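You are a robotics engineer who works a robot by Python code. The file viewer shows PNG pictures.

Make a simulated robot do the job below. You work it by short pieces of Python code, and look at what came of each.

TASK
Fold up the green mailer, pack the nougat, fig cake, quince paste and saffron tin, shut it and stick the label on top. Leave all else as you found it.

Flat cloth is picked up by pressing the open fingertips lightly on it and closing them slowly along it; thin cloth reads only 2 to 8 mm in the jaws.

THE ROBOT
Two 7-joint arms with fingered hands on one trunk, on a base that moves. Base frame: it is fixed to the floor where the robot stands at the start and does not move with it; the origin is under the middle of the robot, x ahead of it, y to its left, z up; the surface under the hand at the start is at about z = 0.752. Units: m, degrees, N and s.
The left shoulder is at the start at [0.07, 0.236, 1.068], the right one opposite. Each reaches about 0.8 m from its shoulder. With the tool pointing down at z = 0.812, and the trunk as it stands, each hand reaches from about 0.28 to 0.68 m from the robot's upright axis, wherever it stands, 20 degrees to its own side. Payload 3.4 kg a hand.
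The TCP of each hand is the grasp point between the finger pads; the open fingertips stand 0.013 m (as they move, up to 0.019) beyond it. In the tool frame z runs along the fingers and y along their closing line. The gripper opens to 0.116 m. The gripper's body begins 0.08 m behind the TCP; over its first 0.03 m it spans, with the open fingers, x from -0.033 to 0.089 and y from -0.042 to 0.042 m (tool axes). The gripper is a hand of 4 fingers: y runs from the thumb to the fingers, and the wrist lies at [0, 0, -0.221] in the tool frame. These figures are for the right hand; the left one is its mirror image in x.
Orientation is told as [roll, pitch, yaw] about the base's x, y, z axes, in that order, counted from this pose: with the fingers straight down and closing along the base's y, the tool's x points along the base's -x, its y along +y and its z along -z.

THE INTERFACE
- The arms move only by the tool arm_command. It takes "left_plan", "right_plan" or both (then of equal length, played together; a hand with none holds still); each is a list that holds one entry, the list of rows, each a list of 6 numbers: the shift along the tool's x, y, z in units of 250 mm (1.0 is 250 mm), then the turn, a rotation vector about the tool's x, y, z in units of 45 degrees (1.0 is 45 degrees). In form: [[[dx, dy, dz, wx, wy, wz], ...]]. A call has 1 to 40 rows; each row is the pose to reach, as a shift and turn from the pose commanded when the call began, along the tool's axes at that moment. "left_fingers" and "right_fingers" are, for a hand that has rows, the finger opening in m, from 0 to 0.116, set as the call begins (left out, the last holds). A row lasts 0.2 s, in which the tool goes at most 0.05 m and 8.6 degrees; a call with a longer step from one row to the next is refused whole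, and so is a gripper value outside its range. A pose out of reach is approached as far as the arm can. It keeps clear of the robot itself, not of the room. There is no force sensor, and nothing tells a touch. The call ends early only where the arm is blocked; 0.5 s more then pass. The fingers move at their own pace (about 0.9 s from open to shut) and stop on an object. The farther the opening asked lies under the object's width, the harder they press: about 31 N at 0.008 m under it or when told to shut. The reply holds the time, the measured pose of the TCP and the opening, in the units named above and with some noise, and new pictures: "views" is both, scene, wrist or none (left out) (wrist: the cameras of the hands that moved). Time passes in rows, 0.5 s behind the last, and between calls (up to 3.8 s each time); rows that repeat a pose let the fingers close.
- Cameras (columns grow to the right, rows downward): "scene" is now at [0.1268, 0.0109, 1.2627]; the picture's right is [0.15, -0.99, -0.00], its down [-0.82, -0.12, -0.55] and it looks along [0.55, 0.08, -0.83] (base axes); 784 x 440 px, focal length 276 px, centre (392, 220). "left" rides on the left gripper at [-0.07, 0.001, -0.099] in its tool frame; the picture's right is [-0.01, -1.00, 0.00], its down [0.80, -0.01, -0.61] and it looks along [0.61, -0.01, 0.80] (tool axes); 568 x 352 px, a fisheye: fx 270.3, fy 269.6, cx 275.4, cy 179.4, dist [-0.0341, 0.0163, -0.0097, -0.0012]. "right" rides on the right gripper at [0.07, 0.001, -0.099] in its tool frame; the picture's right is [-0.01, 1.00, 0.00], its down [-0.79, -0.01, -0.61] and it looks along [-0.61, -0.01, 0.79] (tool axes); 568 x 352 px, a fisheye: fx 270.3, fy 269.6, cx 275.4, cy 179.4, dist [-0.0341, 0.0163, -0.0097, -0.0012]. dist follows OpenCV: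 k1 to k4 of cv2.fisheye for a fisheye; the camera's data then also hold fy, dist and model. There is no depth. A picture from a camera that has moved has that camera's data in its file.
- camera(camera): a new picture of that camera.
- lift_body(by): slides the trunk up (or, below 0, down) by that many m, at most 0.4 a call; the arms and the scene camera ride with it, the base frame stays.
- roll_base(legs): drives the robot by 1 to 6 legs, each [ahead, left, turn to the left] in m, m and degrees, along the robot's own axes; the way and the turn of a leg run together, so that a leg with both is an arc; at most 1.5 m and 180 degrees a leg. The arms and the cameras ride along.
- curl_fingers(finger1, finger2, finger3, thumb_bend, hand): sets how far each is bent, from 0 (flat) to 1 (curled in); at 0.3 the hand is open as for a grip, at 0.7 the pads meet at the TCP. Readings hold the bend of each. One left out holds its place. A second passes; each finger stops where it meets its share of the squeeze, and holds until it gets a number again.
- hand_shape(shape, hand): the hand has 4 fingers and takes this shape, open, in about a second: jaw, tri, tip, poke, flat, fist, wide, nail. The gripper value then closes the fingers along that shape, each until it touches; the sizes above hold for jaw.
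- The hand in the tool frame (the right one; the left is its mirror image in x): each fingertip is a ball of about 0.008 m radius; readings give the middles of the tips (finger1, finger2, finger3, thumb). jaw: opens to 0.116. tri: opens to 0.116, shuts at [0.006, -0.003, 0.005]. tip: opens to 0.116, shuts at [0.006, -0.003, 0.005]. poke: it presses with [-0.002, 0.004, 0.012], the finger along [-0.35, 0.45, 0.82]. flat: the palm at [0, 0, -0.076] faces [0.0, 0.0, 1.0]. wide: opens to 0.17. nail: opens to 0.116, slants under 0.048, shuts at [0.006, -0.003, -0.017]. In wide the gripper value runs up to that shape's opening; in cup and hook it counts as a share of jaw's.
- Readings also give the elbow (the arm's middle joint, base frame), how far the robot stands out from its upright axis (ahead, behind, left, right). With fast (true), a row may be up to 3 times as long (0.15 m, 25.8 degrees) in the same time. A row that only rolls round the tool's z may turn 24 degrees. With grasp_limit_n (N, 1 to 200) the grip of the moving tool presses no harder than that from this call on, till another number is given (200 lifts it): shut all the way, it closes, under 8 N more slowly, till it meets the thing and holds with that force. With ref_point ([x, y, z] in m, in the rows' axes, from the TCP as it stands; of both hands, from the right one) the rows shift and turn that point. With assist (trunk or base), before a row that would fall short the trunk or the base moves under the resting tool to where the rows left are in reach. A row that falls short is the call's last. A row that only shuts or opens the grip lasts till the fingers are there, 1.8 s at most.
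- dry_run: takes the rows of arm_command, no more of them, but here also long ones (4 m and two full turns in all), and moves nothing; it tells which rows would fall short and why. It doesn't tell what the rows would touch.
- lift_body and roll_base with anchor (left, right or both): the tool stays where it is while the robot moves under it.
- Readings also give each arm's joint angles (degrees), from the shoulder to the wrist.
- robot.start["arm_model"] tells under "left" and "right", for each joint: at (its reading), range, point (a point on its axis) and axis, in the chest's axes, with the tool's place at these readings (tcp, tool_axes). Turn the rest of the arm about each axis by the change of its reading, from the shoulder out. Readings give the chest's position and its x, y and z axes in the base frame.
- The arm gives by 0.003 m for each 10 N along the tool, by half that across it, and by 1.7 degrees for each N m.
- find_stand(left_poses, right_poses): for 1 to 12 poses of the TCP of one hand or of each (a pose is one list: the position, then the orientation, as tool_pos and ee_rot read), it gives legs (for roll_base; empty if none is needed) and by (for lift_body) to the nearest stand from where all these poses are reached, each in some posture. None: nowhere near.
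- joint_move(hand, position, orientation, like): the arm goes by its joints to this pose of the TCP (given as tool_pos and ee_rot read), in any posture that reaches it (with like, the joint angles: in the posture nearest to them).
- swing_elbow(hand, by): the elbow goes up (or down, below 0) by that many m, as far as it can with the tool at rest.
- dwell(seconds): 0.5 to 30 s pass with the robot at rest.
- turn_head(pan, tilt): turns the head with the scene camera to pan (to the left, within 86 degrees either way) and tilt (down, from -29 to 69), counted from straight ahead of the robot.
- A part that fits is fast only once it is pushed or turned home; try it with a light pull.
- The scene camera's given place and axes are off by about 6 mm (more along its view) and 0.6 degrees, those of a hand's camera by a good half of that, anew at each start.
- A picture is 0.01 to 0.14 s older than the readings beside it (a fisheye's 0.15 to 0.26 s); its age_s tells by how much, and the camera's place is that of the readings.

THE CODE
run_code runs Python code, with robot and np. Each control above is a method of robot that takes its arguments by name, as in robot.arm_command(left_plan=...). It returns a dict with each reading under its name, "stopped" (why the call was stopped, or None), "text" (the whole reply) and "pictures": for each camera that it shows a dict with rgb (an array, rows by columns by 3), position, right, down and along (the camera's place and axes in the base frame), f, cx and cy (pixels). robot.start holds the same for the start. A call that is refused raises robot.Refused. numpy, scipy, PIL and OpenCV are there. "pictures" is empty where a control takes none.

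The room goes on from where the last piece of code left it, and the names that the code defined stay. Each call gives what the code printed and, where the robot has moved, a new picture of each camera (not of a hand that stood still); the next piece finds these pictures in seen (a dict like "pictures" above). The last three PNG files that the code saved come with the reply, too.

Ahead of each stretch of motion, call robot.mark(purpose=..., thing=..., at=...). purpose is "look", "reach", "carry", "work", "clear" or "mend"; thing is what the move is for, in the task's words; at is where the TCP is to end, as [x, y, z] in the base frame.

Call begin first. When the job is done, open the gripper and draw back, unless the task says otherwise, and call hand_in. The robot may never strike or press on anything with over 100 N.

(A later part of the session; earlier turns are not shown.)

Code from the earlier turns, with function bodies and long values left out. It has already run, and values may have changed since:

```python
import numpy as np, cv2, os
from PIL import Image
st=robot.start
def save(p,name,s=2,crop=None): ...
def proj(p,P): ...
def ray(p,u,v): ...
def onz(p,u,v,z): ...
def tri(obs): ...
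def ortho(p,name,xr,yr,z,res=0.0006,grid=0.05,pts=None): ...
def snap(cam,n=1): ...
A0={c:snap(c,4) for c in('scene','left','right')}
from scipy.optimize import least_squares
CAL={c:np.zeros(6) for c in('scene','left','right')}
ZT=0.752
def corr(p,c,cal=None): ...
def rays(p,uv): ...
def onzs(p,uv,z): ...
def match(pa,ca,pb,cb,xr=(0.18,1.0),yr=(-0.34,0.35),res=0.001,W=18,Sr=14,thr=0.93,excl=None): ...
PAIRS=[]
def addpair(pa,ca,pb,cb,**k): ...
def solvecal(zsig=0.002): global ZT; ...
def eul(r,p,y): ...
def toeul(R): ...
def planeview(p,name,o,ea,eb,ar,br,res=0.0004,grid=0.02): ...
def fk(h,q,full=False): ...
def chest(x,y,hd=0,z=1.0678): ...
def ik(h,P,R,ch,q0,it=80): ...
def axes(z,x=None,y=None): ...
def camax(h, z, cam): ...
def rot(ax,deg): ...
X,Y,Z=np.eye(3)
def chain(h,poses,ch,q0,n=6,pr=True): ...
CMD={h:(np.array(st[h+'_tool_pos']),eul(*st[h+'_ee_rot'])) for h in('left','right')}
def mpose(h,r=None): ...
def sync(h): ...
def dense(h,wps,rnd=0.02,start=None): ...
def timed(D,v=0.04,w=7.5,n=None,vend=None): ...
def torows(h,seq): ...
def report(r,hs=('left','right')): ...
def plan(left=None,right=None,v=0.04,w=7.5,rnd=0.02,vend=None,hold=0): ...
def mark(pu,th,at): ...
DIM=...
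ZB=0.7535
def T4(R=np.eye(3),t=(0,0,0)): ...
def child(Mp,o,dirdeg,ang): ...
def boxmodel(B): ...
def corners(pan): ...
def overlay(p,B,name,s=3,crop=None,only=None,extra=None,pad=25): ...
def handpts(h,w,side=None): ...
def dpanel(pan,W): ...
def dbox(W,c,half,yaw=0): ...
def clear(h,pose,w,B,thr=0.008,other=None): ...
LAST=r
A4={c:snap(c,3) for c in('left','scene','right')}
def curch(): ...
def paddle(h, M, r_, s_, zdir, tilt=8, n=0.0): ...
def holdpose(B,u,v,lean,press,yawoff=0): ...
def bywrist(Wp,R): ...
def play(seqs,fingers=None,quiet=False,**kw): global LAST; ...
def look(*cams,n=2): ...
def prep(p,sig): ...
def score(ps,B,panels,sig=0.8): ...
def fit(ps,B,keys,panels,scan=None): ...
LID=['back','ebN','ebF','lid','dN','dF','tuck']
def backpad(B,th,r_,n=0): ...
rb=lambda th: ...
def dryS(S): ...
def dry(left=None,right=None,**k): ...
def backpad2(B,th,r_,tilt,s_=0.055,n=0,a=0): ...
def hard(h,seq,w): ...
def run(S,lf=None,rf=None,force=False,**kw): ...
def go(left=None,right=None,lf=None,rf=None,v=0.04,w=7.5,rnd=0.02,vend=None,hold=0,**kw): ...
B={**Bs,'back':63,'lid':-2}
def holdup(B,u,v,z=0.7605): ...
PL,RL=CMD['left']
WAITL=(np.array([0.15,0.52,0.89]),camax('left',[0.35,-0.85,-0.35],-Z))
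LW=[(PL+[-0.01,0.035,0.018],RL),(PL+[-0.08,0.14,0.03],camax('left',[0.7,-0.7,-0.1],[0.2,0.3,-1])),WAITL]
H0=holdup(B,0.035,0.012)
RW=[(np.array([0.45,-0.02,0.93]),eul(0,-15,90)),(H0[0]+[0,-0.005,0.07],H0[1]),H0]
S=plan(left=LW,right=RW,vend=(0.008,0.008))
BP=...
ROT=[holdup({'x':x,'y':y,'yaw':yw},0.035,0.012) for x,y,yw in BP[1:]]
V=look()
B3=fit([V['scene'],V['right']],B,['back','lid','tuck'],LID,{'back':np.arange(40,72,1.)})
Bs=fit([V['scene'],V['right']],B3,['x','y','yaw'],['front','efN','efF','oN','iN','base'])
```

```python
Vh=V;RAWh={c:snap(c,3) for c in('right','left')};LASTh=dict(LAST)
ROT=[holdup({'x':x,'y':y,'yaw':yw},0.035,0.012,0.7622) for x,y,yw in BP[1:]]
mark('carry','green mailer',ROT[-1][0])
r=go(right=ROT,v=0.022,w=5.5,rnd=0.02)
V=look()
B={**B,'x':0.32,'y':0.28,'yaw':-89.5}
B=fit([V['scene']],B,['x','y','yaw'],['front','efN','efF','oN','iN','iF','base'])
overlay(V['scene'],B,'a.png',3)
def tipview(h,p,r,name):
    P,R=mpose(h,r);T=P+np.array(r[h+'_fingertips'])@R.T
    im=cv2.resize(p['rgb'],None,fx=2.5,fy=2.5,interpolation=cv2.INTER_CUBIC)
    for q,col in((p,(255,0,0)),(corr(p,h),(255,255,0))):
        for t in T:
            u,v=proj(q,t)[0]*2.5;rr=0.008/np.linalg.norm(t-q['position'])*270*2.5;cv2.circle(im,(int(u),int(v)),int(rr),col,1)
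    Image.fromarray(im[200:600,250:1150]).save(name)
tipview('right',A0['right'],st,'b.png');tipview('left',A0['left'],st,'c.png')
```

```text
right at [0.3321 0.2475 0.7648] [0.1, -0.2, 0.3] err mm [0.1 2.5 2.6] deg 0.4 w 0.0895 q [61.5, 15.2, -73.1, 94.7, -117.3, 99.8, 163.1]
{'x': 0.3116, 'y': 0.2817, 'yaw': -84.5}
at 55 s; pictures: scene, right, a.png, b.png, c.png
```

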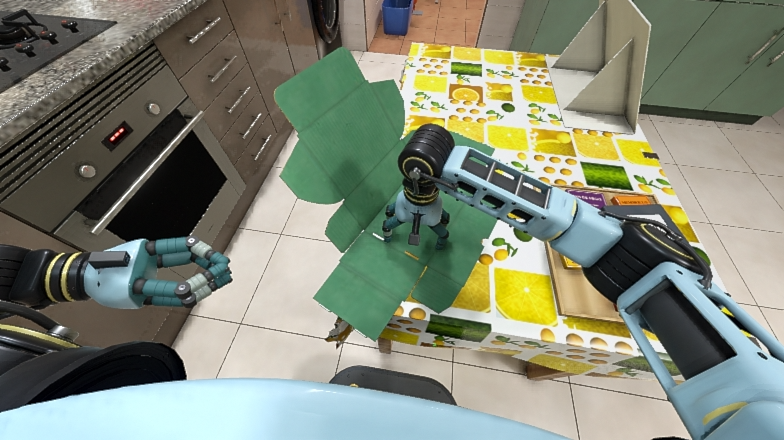

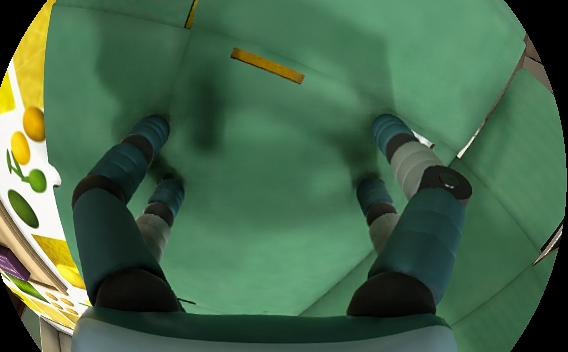

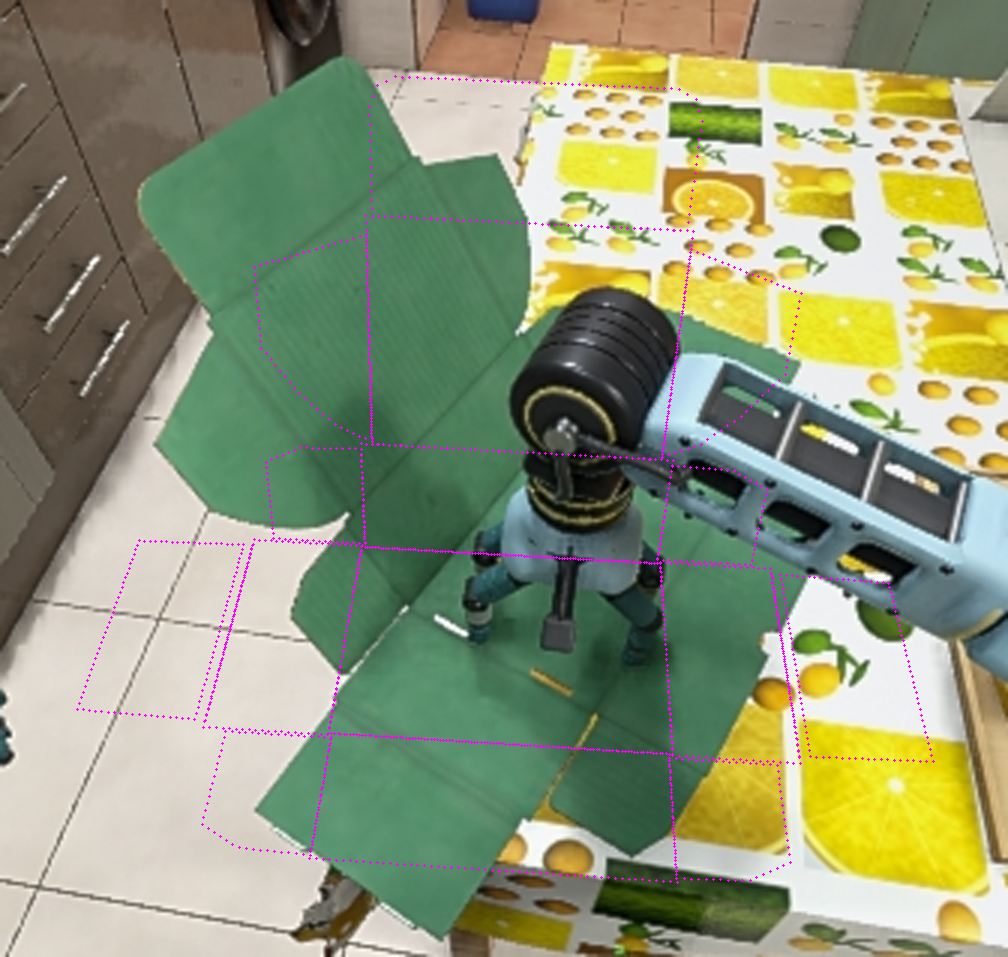

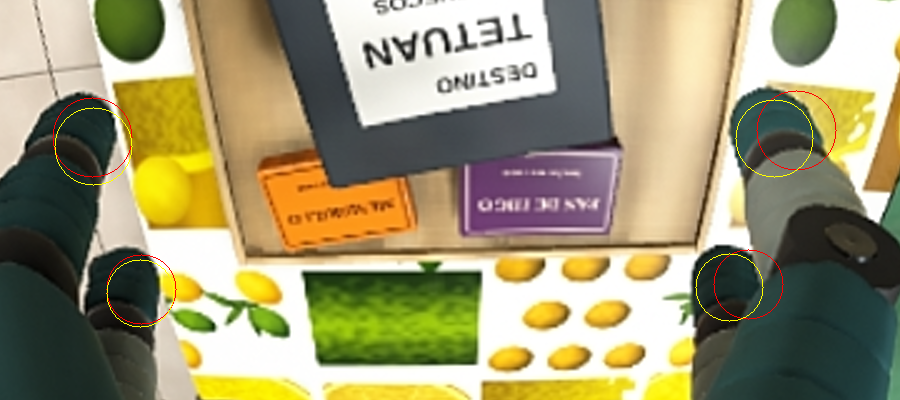

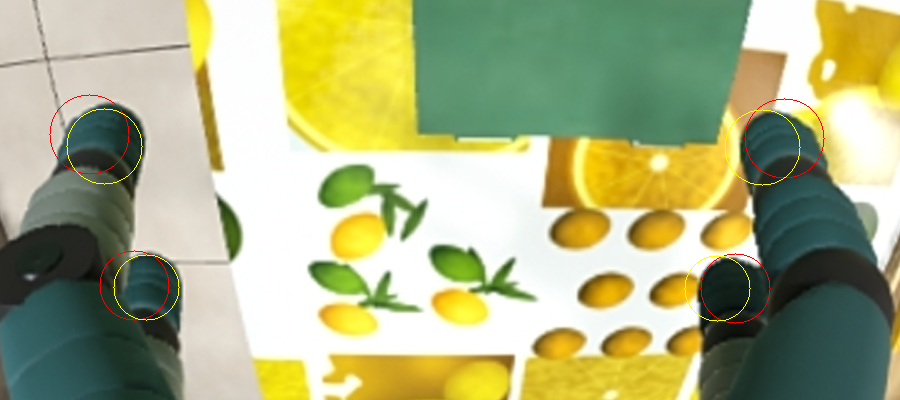

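```python
TIPOBS=[]
def addtips(h,p,r,uvs):
    P,R=mpose(h,r);T=P+np.array(r[h+'_fingertips'])@R.T;pr=proj(p,T)
    for uv in uvs:
        uv=(np.array(uv)+[250,200])/2.5;TIPOBS.append((p,h,T[np.linalg.norm(pr-uv,axis=1).argmin()],uv))
addtips('right',A0['right'],st,[(80,128),(768,126),(128,281),(725,278)])
addtips('left',A0['left'],st,[(107,140),(781,149),(149,286),(733,289)])
def solvecal(zsig=0.002):
    global ZT
    names=['scene','left','right']
    def f(v):
        cal={n:v[6*i:6*i+6] for i,n in enumerate(names)};z=v[18];out=[]
        for pa,ca,ra,pb,cb,rb in PAIRS:
            X=[]
            for p,c,rr in((pa,ca,ra),(pb,cb,rb)):
                q=corr(p,c,cal);d=rr@np.stack([q['right'],q['down'],q['along']],0)
                X.append(q['position']+((z-q['position'][2])/d[:,2])[:,None]*d)
            out.append(((X[0]-X[1])[:,:2]/0.0015).ravel()*min(1,np.sqrt(10/len(ra))))
        for p,h,T,uv in TIPOBS: out.append((proj(corr(p,h,cal),T)[0]-uv)/1.0)
        for n in names:
            s=1 if n=='scene' else 0.55
            out.append(cal[n][:3]/(np.array([0.0035,0.0035,0.006])*s));out.append(cal[n][3:]/(np.radians(0.45)*s))
        out.append([(z-0.752)/zsig])
        return np.concatenate(out)
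    v0=np.concatenate([CAL[n] for n in names]+[[ZT]])
    s=least_squares(f,v0,x_scale=0.003)
    for i,n in enumerate(names):
        CAL[n]=s.x[6*i:6*i+6];print(n,np.round(CAL[n][:3]*1e3,1),np.round(np.degrees(CAL[n][3:]),2))
    ZT=s.x[18];print('ZT',ZT,'rms',np.sqrt(np.mean(s.fun**2)))
solvecal(0.001)
V=look()
ortho(V['scene'],'a.png',(0.08,0.72),(-0.06,0.52),0.7535,0.0006)
ortho(V['right'],'b.png',(0.2,0.6),(0.03,0.42),0.7535,0.0005)
```

```text
scene [ 1.8  1.4 -2.8] [ 0.12  0.45 -0.52]
left [-2.2 -0.4 -5.4] [0.17 0.22 0.1 ]
right [ 3.8  2.2 -3.1] [0.34 0.3  0.02]
ZT 0.7515961564435027 rms 0.40626911070379285
at 55 s; pictures: a.png, b.png
```

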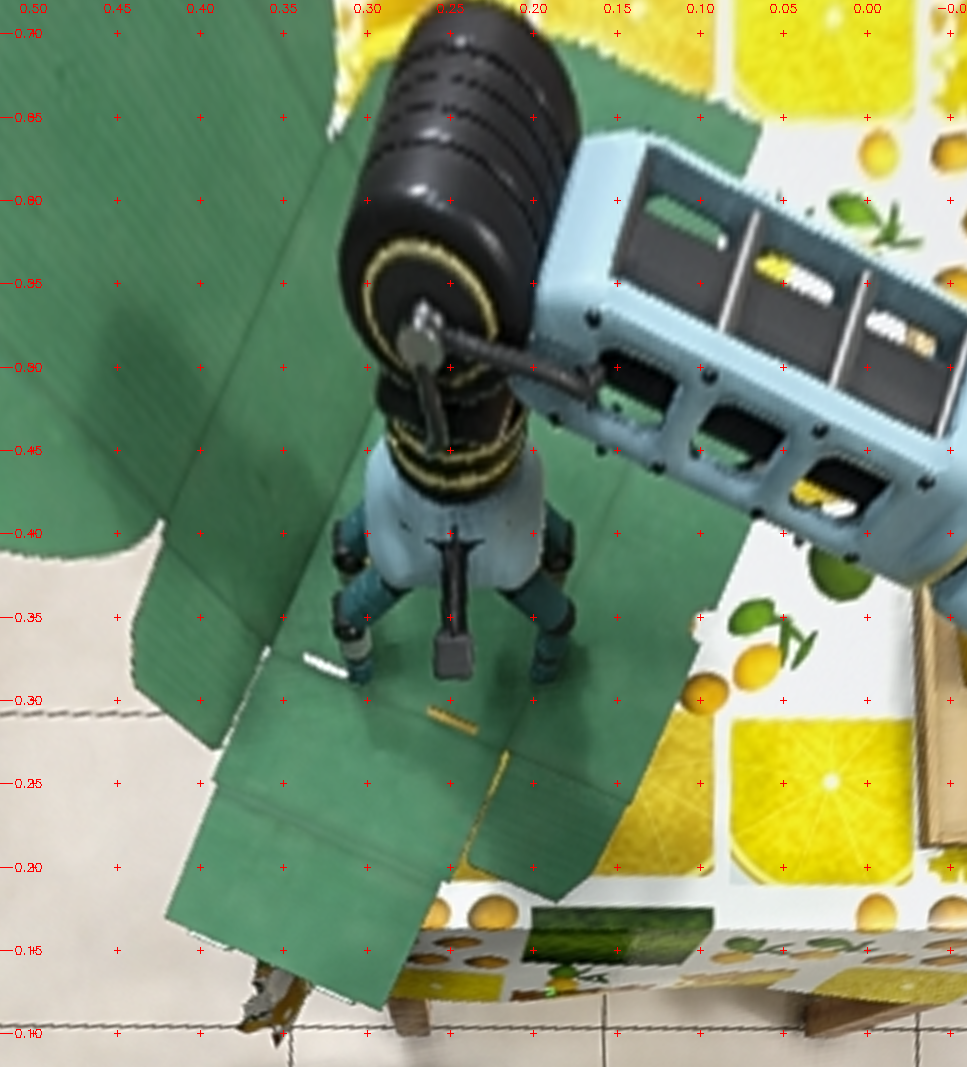

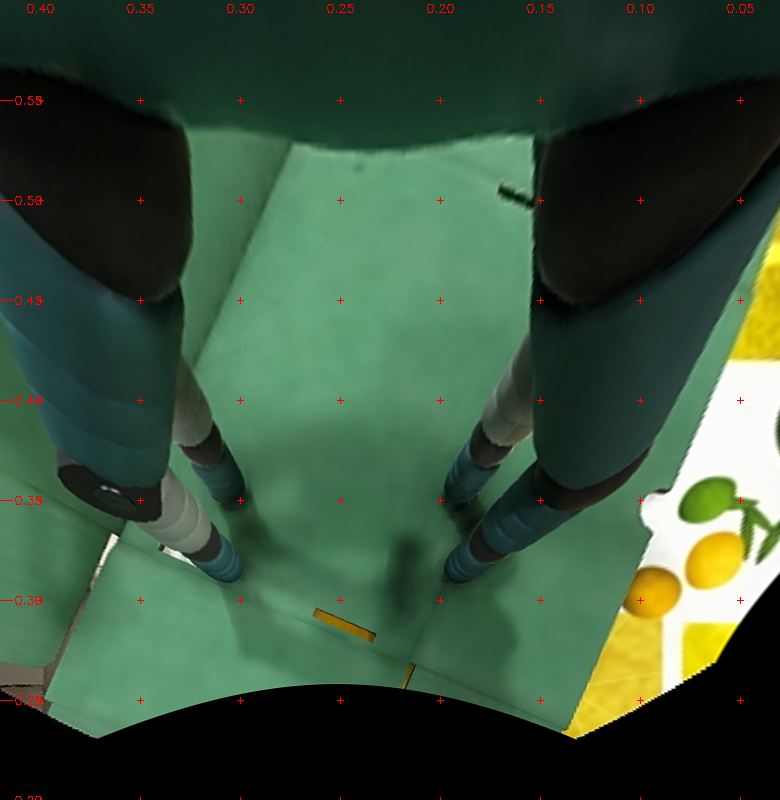

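```python
B=fit([V['scene'],V['right']],{**B,'x':0.403,'y':0.241,'yaw':-23.5},['x','y','yaw'],['front','efN','oN','iN','base'])
PR,RR=CMD['right']
H0=holdup(B,0.03,0.008,0.7570)
RW=[(PR+[0,0,0.018],RR),(H0[0]+[0,0,0.025],H0[1]),H0]
S=plan(right=RW,rnd=0.008,vend=(0.012,0.008));print(hard('right',S['right'],0.116))
print([(i,c) for i,p in enumerate(S['right']) for c in [clear('right',p,0.116,B,0.004)] if c])
mark('mend','green mailer',H0[0])
r=run(S,rf=0.116,force=True)
print(r['right_fingertips'])
BP=[(0.395,0.272,-38),(0.38,0.284,-58),(0.35,0.283,-78),(0.32,0.281,-90)]
ROT=[holdup({'x':x,'y':y,'yaw':yw},0.03,0.008,z) for (x,y,yw),z in zip(BP,(0.7566,0.7562,0.7558,0.7555))]
dry(right=ROT)
```

```text
{'x': 0.401, 'y': 0.2444, 'yaw': -23.1}
[(15, 'table', 'tip', -8)]
[(14, ['table:tip -1', 'base:tip -2']), (15, ['table:tip -8', 'base:tip -9'])]
right at [0.4298 0.2419 0.7648] [-0.1, 0.0, 66.9] err mm [-1.9  1.9  7.8] deg 0.1 w 0.1155 q [72.0, 7.5, -78.1, 65.5, -110.2, 90.7, 79.5]
[[0.0193, 0.067, 0.0043], [-0.0191, 0.0661, 0.0041], [-0.0187, -0.0659, 0.0037], [0.0183, -0.0676, 0.0044]]
11 rows: every row is in reach
at 59 s; pictures: scene, right
```

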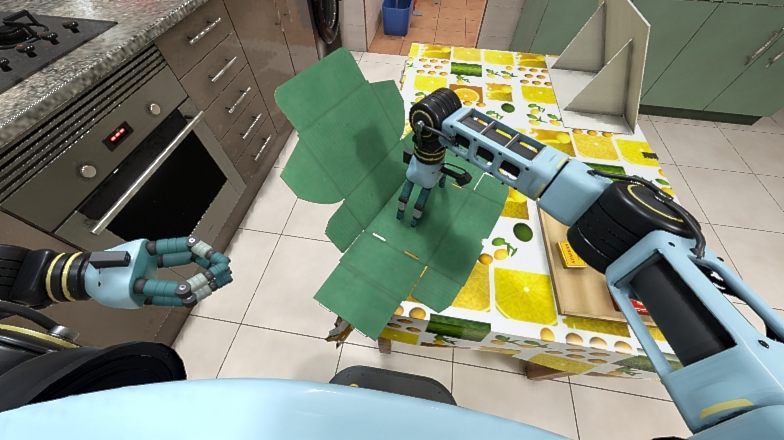

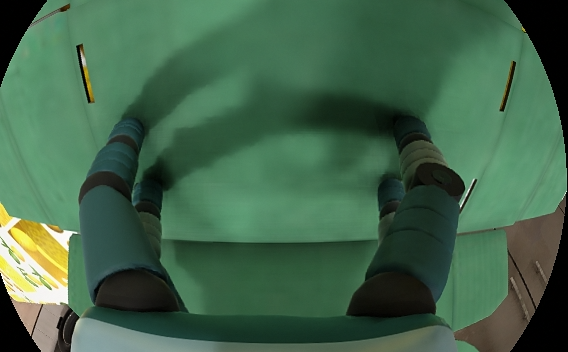

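```python
mark('carry','green mailer',ROT[1][0])
r=go(right=ROT[:2],v=0.015,w=4,rnd=0.015,force=True)
V=look('scene','right')
Bn=fit([V['scene'],V['right']],{**B,'x':0.38,'y':0.284,'yaw':-58},['x','y','yaw'],['front','efN','oN','iN','base'])
overlay(V['scene'],Bn,'a.png',3)
```

```text
right at [0.4016 0.2652 0.7648] [0.0, -0.3, 33.6] err mm [-1.1  2.4  8.6] deg 1.6 w 0.1163 q [69.2, 6.6, -76.3, 71.5, -113.2, 93.1, 118.4]
{'x': 0.3805, 'y': 0.279, 'yaw': -53.4}
at 62 s; pictures: scene, right, a.png
```

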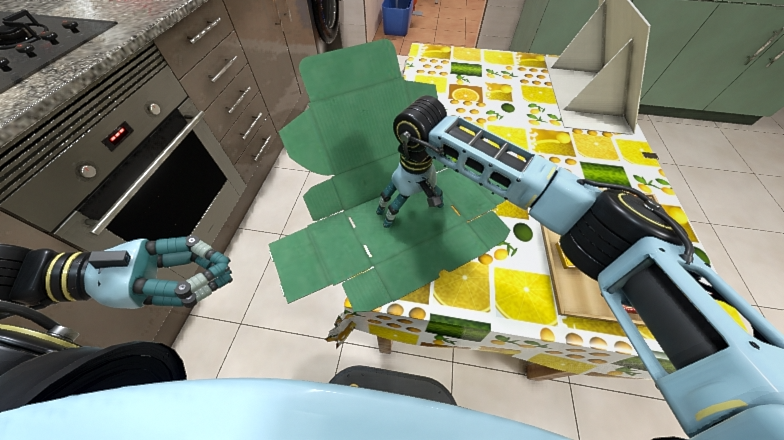

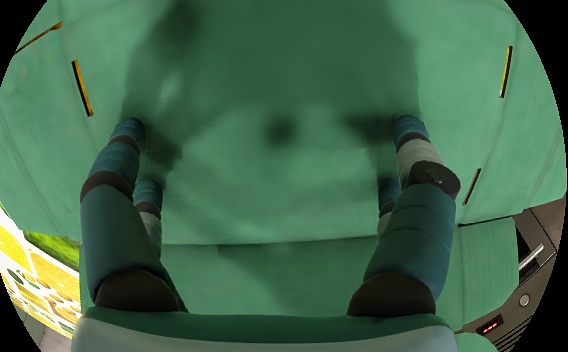

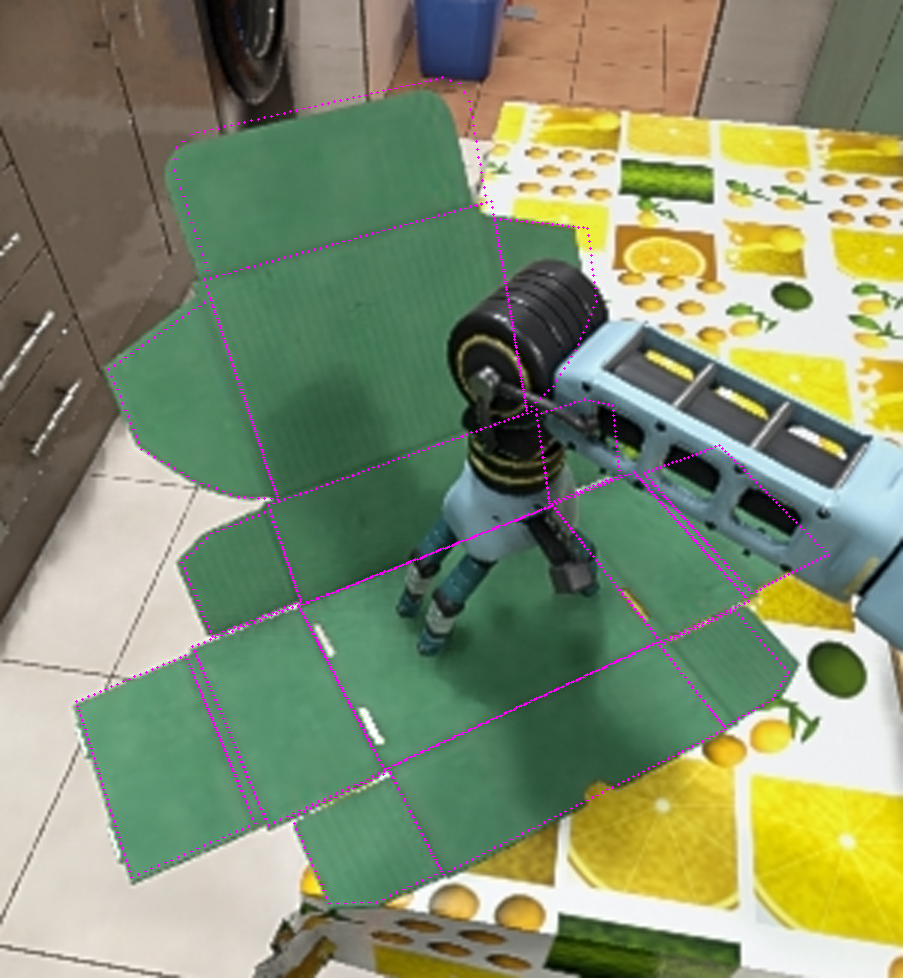

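```python
BP=[(0.35,0.287,-78),(0.32,0.285,-93)]
ROT=[holdup({'x':x,'y':y,'yaw':yw},0.03,0.008,0.7562) for (x,y,yw) in BP]
mark('carry','green mailer',ROT[1][0])
r=go(right=ROT,v=0.015,w=4,rnd=0.015,force=True)
V=look('scene','right')
B=fit([V['scene'],V['right']],{**B,'x':0.322,'y':0.280,'yaw':-86},['x','y','yaw'],['front','efN','efF','oN','iN','base'])
B=fit([V['scene']],B,['back','lid','tuck'],LID)
overlay(V['scene'],B,'a.png',3);overlay(V['right'],B,'b.png',2)
```

```text
right at [0.3275 0.2561 0.7657] [0.0, -0.7, -2.0] err mm [1.1 1.5 9.5] deg 1.2 w 0.1163 q [60.5, 13.5, -72.6, 94.4, -119.0, 100.5, 165.8]
{'x': 0.3229, 'y': 0.2789, 'yaw': -81.9}
{'back': 62.3, 'lid': -11.0, 'tuck': 8.2}
at 65 s; pictures: scene, right, a.png, b.png
```

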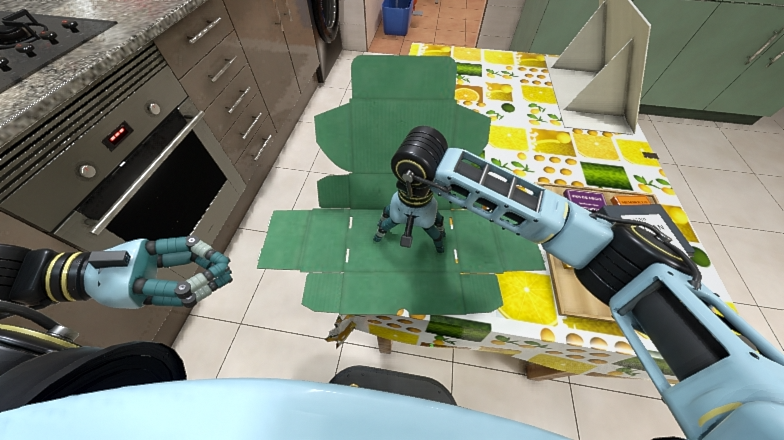

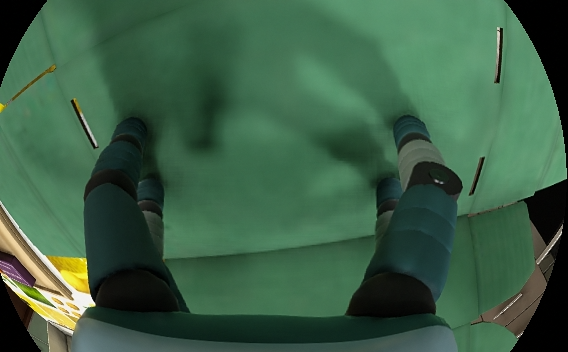

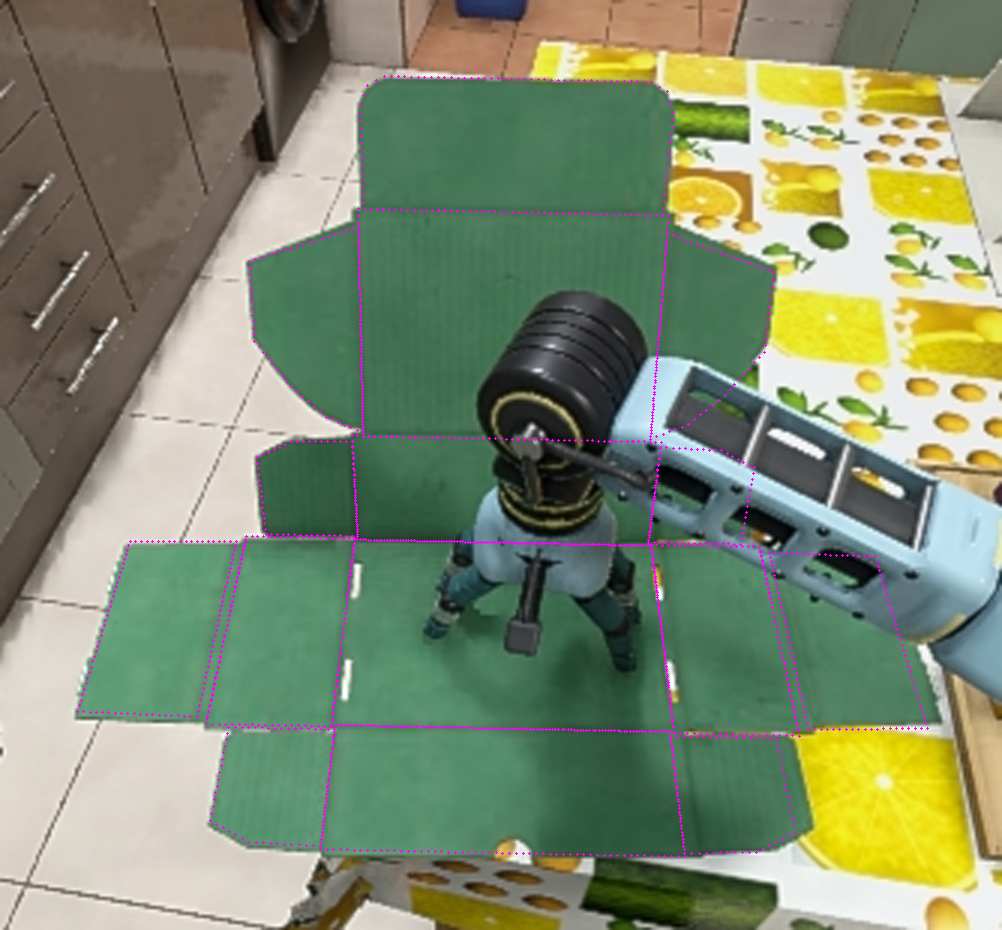

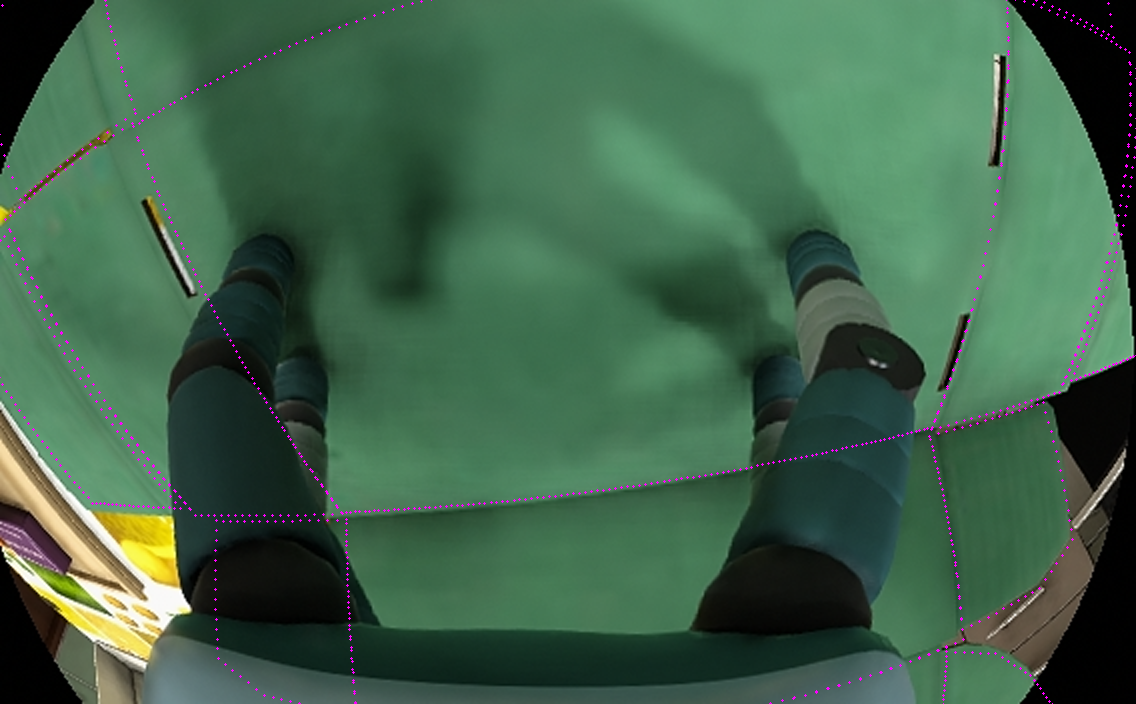

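```python
def boxview(p,B,name,ur,vr,res=0.0005,grid=0.02,h=0.0):
    Rb=rot(Z,B['yaw'])
    return planeview(p,name,[B['x'],B['y'],ZB+h],Rb@X,Rb@Y,ur,vr,res,grid)
Vn=look('scene','right',n=5)
boxview(Vn['scene'],B,'a.png',(-0.31,0.32),(-0.18,0.1),0.00045)
boxview(Vn['right'],B,'b.png',(-0.22,0.23),(-0.12,0.1),0.00033)
boxview(corr(A4['right'],'right'),dict(x=0.4315,y=0.171,yaw=-5.7),'c.png',(-0.31,0.32),(-0.18,0.42),0.0005)
```

```text
at 65 s; pictures: a.png, b.png, c.png
```

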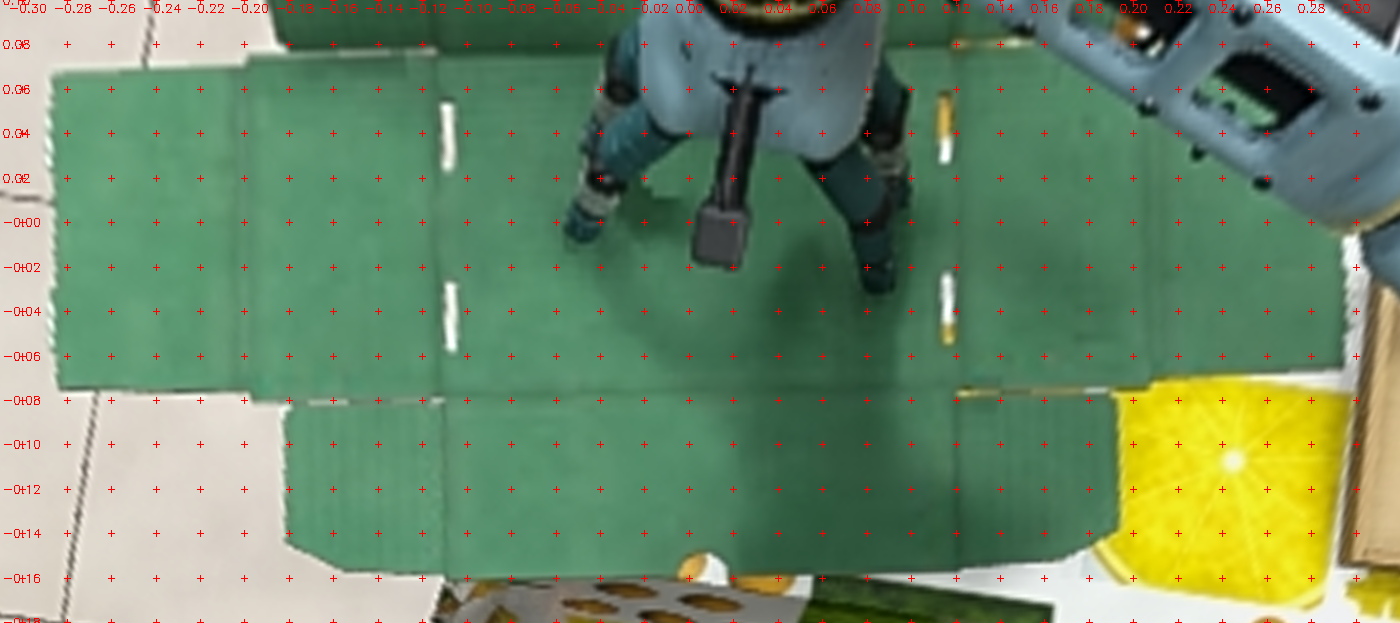

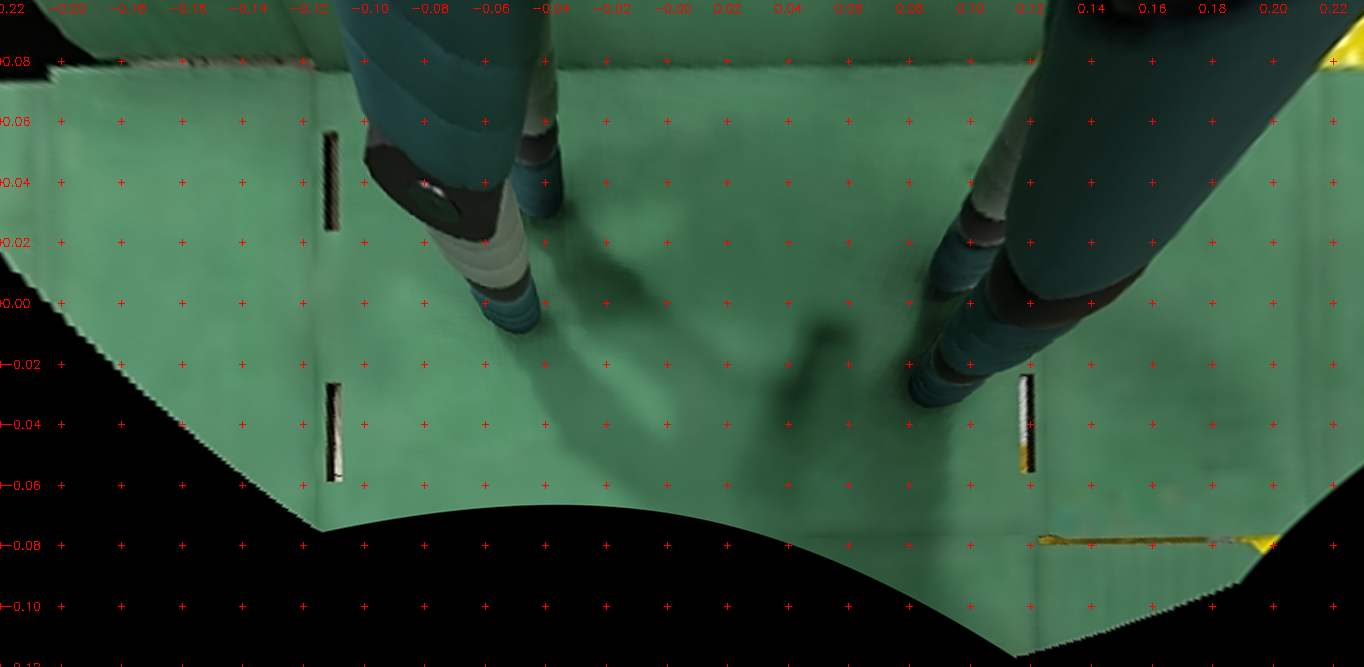

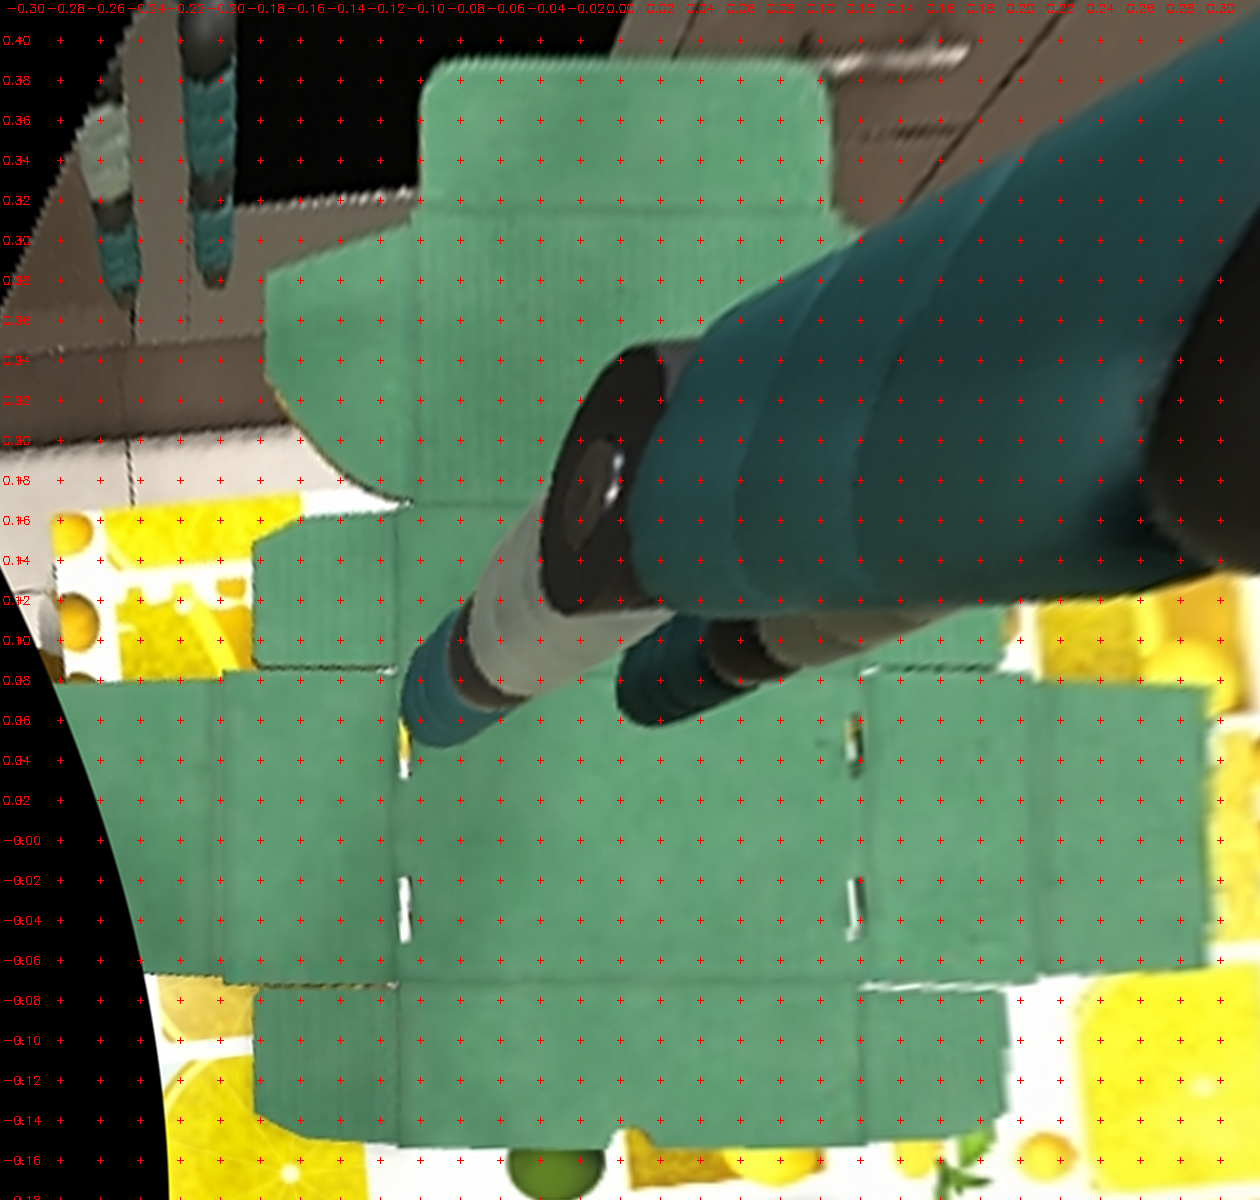

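```python
DIM.update(a=0.118,b=0.0765,Hf=0.0815,Hb=0.083,ae=0.1155,E=0.072,Ho=0.084,br=0.0065,Hi=0.081,L=0.149,al=0.1065,D=0.075,T=0.075,at=0.103)
c=np.array([B['x'],B['y'],0])+rot(Z,B['yaw'])@[0.0045,-0.001,0]
B={'x':c[0],'y':c[1],'yaw':-81.2,'back':63,'lid':-2,'tuck':0}
B=fit([Vn['scene']],B,['x','y','yaw'],['front','efN','efF','oN','iN','base'])
B=fit([Vn['scene']],B,['back','lid'],LID)
overlay(Vn['scene'],B,'a.png',3)
P,R=mpose('left')
planeview(Vn['scene'],'b.png',P+0.019*R[:,0],R[:,1],-R[:,2],(-0.08,0.08),(-0.03,0.2),0.0003,0.01)
```

```text
{'x': 0.3235, 'y': 0.2734, 'yaw': -81.1}
{'back': 59.4, 'lid': -4.9}
at 65 s; pictures: a.png, b.png
```

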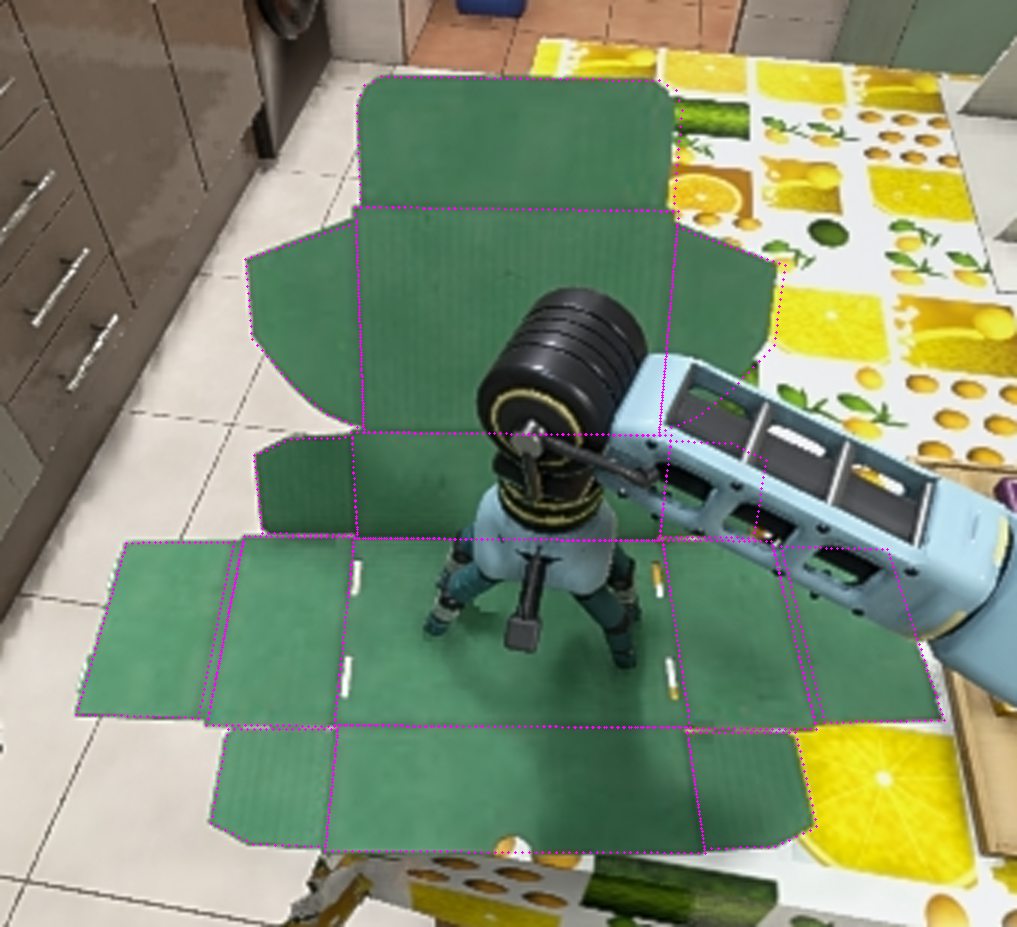

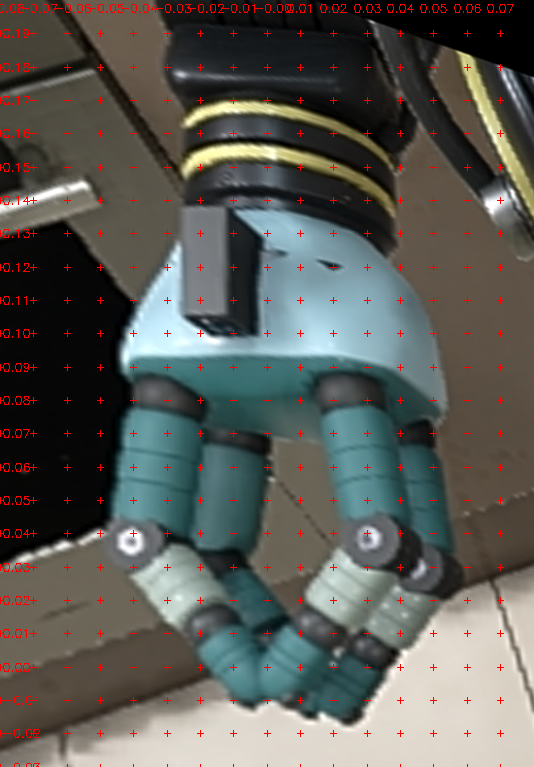

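```python
B.update(back=62,lid=-2)
from functools import lru_cache
@lru_cache(None)
def _hp(h,w):
    S=[];sg=1 if h=='right' else -1
    for sy in(1,-1):
        tip=np.array([w/2+0.008 if w>0.001 else 0.006,0.005]);b=np.array([0.027,-0.082]);L1=0.0495;L2=0.047
        d=tip-b;D=min(np.linalg.norm(d),0.0964);a=(L1**2-L2**2+D**2)/(2*D);hh=np.sqrt(max(L1**2-a*a,0));e=d/np.linalg.norm(d)
        kn=b+a*e+hh*np.array([e[1],-e[0]])
        for sx in(1,-1):
            for s in np.linspace(0,1,7): q=b+s*(kn-b);S.append((sx*0.019,sy*q[0],q[1],0.011,'prox'))
            for s in np.linspace(0.125,1,8): q=kn+s*(tip-kn);S.append((sx*0.019,sy*q[0],q[1],0.0102-0.002*s,'tip' if s>0.8 else 'mid'))
    for z in(-0.088,-0.10,-0.115):
        for x in(-0.021,0,0.021):
            for y in(-0.03,-0.01,0.01,0.03): S.append((x,y,z,0.012,'palm'))
    for z in(-0.135,-0.155,-0.175): S.append((0,0,z,0.037,'cuff'))
    S.append((0,0,-0.221,0.058,'wrist'))
    for x in(0.045,0.06,0.077):
        for y in((-0.008,0.008) if x>0.07 else (0,)):
            for z in(-0.095,-0.112): S.append((sg*x,y,z,0.012,'cam'))
    for z in(-0.095,-0.112): S.append((-sg*0.036,-0.019,z,0.008,'knob'))
    return np.array([s[:3] for s in S]),np.array([s[3] for s in S]),[s[4] for s in S]
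def handpts(h,w,side=None): return _hp(h,round(float(w),3))
def RB(B): return rot(Z,B['yaw'])
def bpt(B,u,v,h=0): return np.array([B['x'],B['y'],ZB+h])+RB(B)@[u,v,0]
def touch(h,M,R,x,y,w=0.0,n=0.0,side=-1):
    # leading fingertips of the hand (orientation R) on the outer (side=-1) or inner (+1) face of panel frame M at (x,y)
    nz=M[:3,2]*side;ty=w/2+0.008 if w>0.001 else 0.006
    T=np.array([[sx*0.019,sy*ty,0.005] for sx in(1,-1) for sy in(1,-1)])@R.T
    d=T@nz;wt=np.exp(-(d-d.min())/0.003);wt/=wt.sum();c=wt@T;c=c-nz*(c@nz-d.min())
    return M[:3,:3]@[x,y,0]+M[:3,3]+nz*(0.0082+(0.0017 if side<0 else 0)+n)-c,R
def pdir(h,M,inpl,tilt):
    zd=np.array([inpl[0],inpl[1],0.]);zd/=np.linalg.norm(zd);t=np.radians(tilt)
    return M[:3,:3]@camax(h,np.cos(t)*zd+np.sin(t)*Z,-Z*np.cos(t)+np.sin(t)*zd)
def frontpad(B,th,n=0,s=None):
    M=boxmodel({**B,'front':th})['front'][0]   # y of this frame is +u
    a=np.radians(np.interp(th,[0,45,130],[15,20,62]));R=pdir('left',M,(-np.sin(a),np.cos(a)),np.interp(th,[0,60,130],[10,14,48]))
    return touch('left',M,R,0.062,np.interp(th,[0,30,65],[-0.128,-0.126,-0.098]) if s is None else s,n=n)
HR=holdup(B,0.035,0.024,0.7595)
ths=list(range(0,130,8))+[131]
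for th in ths[::2]: print(th,clear('left',frontpad(B,th),0,{**B,'front':th},0.01,('right',HR,0.10)),clear('right',HR,0.10,{**B,'front':th},0.012)[2:])
P0,Rp=frontpad(B,0,0.014)
PRE=[(P0+RB(B)@[-0.105,-0.02,0.05],Rp),(P0+RB(B)@[-0.085,-0.015,-0.005],Rp),(P0,Rp)]
S=plan(left=PRE,rnd=0.012)
print([(i,c) for i,p in enumerate(S['left']) for c in [clear('left',p,0,B,0.012)] if c])
dry(left=PRE+[frontpad(B,th) for th in ths])
print(P0,CMD['left'][0]);chain('left',PRE+[frontpad(B,th) for th in ths[3::4]],curch(),LAST['left_joint angles']);
```

```text
0 ['table:tip 7', 'front:tip 5', 'efN:tip -0'] []
16 ['table:tip 5', 'front:tip 4', 'efN:tip -0'] []
32 ['table:tip 4', 'front:tip 2', 'efN:tip -0'] []
48 ['table:tip 1', 'front:tip -0', 'efN:tip -0'] []
64 ['front:tip -0', 'efN:mid 2'] []
80 ['front:tip -0', 'efN:mid 3'] []
96 ['front:tip -0', 'efN:mid 4'] []
112 ['front:tip -0', 'efN:tip 5'] []
128 ['front:tip -0', 'efN:tip 5'] []
[(9, ['table:tip 7'])]
26 rows: left hand would fall short: row 17, 18, 19, 20, 21, 22, 23, 24, 25, 26 (row 17: joint 4 at its end (1 is at the shoulder); short by 0.004 m and 2.0 degrees; another posture of the arm reaches the last pose; with assist the robot looks for a place from which the rows are in reach)
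[0.1661185  0.37979826 0.71002041] [0.15 0.52 0.89]
[0.13 0.48 0.76] [ -11.   83.  -65.  103. -157.  -77.   95.] err 0.000 0.0 elbow [-0.03  0.75  1.01]
[0.138 0.461 0.705] [  27.   70. -110.   90. -149.  -80.   88.] err 0.000 0.0 elbow [0.01 0.73 0.96]
[0.166 0.38  0.71 ] [  32.   64. -111.   98. -143.  -68.   83.] err 0.000 0.0 elbow [0.04 0.72 0.94]
[0.16  0.377 0.752] [  28.   76. -106.  117. -138.  -55.   98.] err 0.000 0.0 elbow [0.01 0.74 0.98]
[0.173 0.357 0.789] [  17.   88.  -89.  140. -113.  -30.  105.] err 0.000 0.0 elbow [-0.02  0.75  1.03]
[0.202 0.35  0.812] [ 15. 102. -67. 143. -19. -29.  52.] err 0.188 21.0 elbow [-0.03  0.76  1.1 ]
[0.237 0.354 0.814] [ 30.  63. -49. 143.  50. -77.  14.] err 0.053 7.7 elbow [0.06 0.72 0.95]
at 65 s; pictures: scene
```

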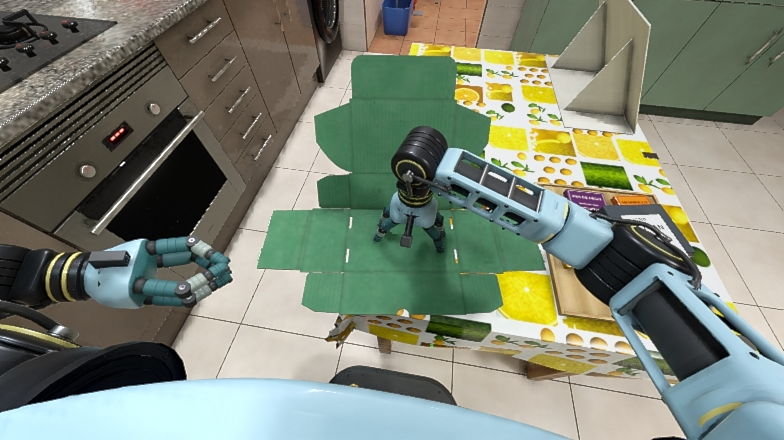

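```python
def frontpad(B,th,n=0,s=None,A=45,TL=18):
    M=boxmodel({**B,'front':th})['front'][0]
    a=np.radians(np.interp(th,[0,45,130],[10,14,A]));R=pdir('left',M,(-np.sin(a),np.cos(a)),np.interp(th,[0,90,130],[9,9,TL]))
    return touch('left',M,R,0.062,np.interp(th,[0,40,75],[-0.128,-0.128,-0.100]) if s is None else s,n=n)
def earpad(h,B,ear,phi,inpl,tilt,e=0.056,s=0.04,n=0):
    M,poly=boxmodel({**B,ear:phi})[ear];sg=np.sign(poly[2][1]);a=np.radians(inpl)
    R=pdir(h,M,(-np.cos(a),-sg*np.sin(a)),tilt)
    return touch(h,M,R,e,sg*s,n=n)
P0,Rp=frontpad(B,0,0.014)
PRE=[(P0+RB(B)@[-0.10,-0.02,0.05],Rp),(P0+RB(B)@[-0.085,-0.015,-0.005],Rp),(P0,Rp)]
for A,TL in((25,15),(45,15),(55,25)):
    print(A,TL);W=PRE+[frontpad(B,th,A=A,TL=TL) for th in ths];dry(left=W)
    Bf={**B,'front':72}
    W+=[frontpad(B,100,A=A,TL=TL),frontpad(B,72,0.004,A=A,TL=TL)]
    E=[earpad('left',Bf,'efN',ph,np.interp(ph,[0,130],[30,55]),np.interp(ph,[0,130],[10,55])) for ph in range(0,140,10)]
    dry(left=W+E)
print([clear('left',p,0,{**Bf,'efN':10*i},0.008,('right',HR,0.10)) for i,p in enumerate(E)])
```

```text
25 15
27 rows: left hand would fall short: row 23, 24, 25, 26, 27 (row 23: joint 2, 7 at its end (1 is at the shoulder); short by 0.01 m and 7.0 degrees; another posture of the arm reaches the last pose; with assist the robot looks for a place from which the rows are in reach)
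49 rows: left hand would fall short: row 19, 20, 21, 22, 23, 37, 38, 39, 40 (row 19: joint 2, 7 at its end (1 is at the shoulder); short by 0.014 m and 12.0 degrees; another posture of the arm reaches the last pose; with assist the robot looks for a place from which the rows are in reach)
45 15
27 rows: left hand would fall short: row 19, 20, 21, 22, 23, 24, 25, 26, 27 (row 19: joint 4 at its end (1 is at the shoulder); short by 0.005 m and 4.0 degrees; another posture of the arm reaches the last pose; with assist the robot looks for a place from which the rows are in reach)
50 rows: left hand would fall short: row 16, 17, 18, 19, 20, 21, 22, 23, 24, 25, 26, 27, 28, 37, 38, 39, 40 (row 16: joint 4 at its end (1 is at the shoulder); short by 0.005 m and 4.0 degrees; another posture of the arm reaches the last pose; with assist the robot looks for a place from which the rows are in reach)
55 25
27 rows: left hand would fall short: row 19, 20, 21, 22, 23, 24, 25, 26, 27 (row 19: joint 4 at its end (1 is at the shoulder); short by 0.009 m and 8.0 degrees; another posture of the arm reaches the last pose; with assist the robot looks for a place from which the rows are in reach)
49 rows: left hand would fall short: row 15, 16, 17, 18, 19, 20, 21, 22, 23, 24, 25, 26, 27, 37, 38, 39, 40 (row 15: joint 4 at its end (1 is at the shoulder); short by 0.004 m and 3.0 degrees; another posture of the arm reaches the last pose; with assist the robot looks for a place from which the rows are in reach)
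[['efN:tip -0'], ['efN:tip -0'], ['efN:tip -0'], ['efN:tip -0'], ['efN:tip -0'], ['efN:tip -0'], ['efN:tip -0'], ['efN:tip -0'], ['efN:tip -0'], ['efN:tip -0'], ['efN:tip -0'], ['efN:tip -0'], ['efN:tip -0'], ['efN:tip -0']]
at 65 s; pictures: scene
```

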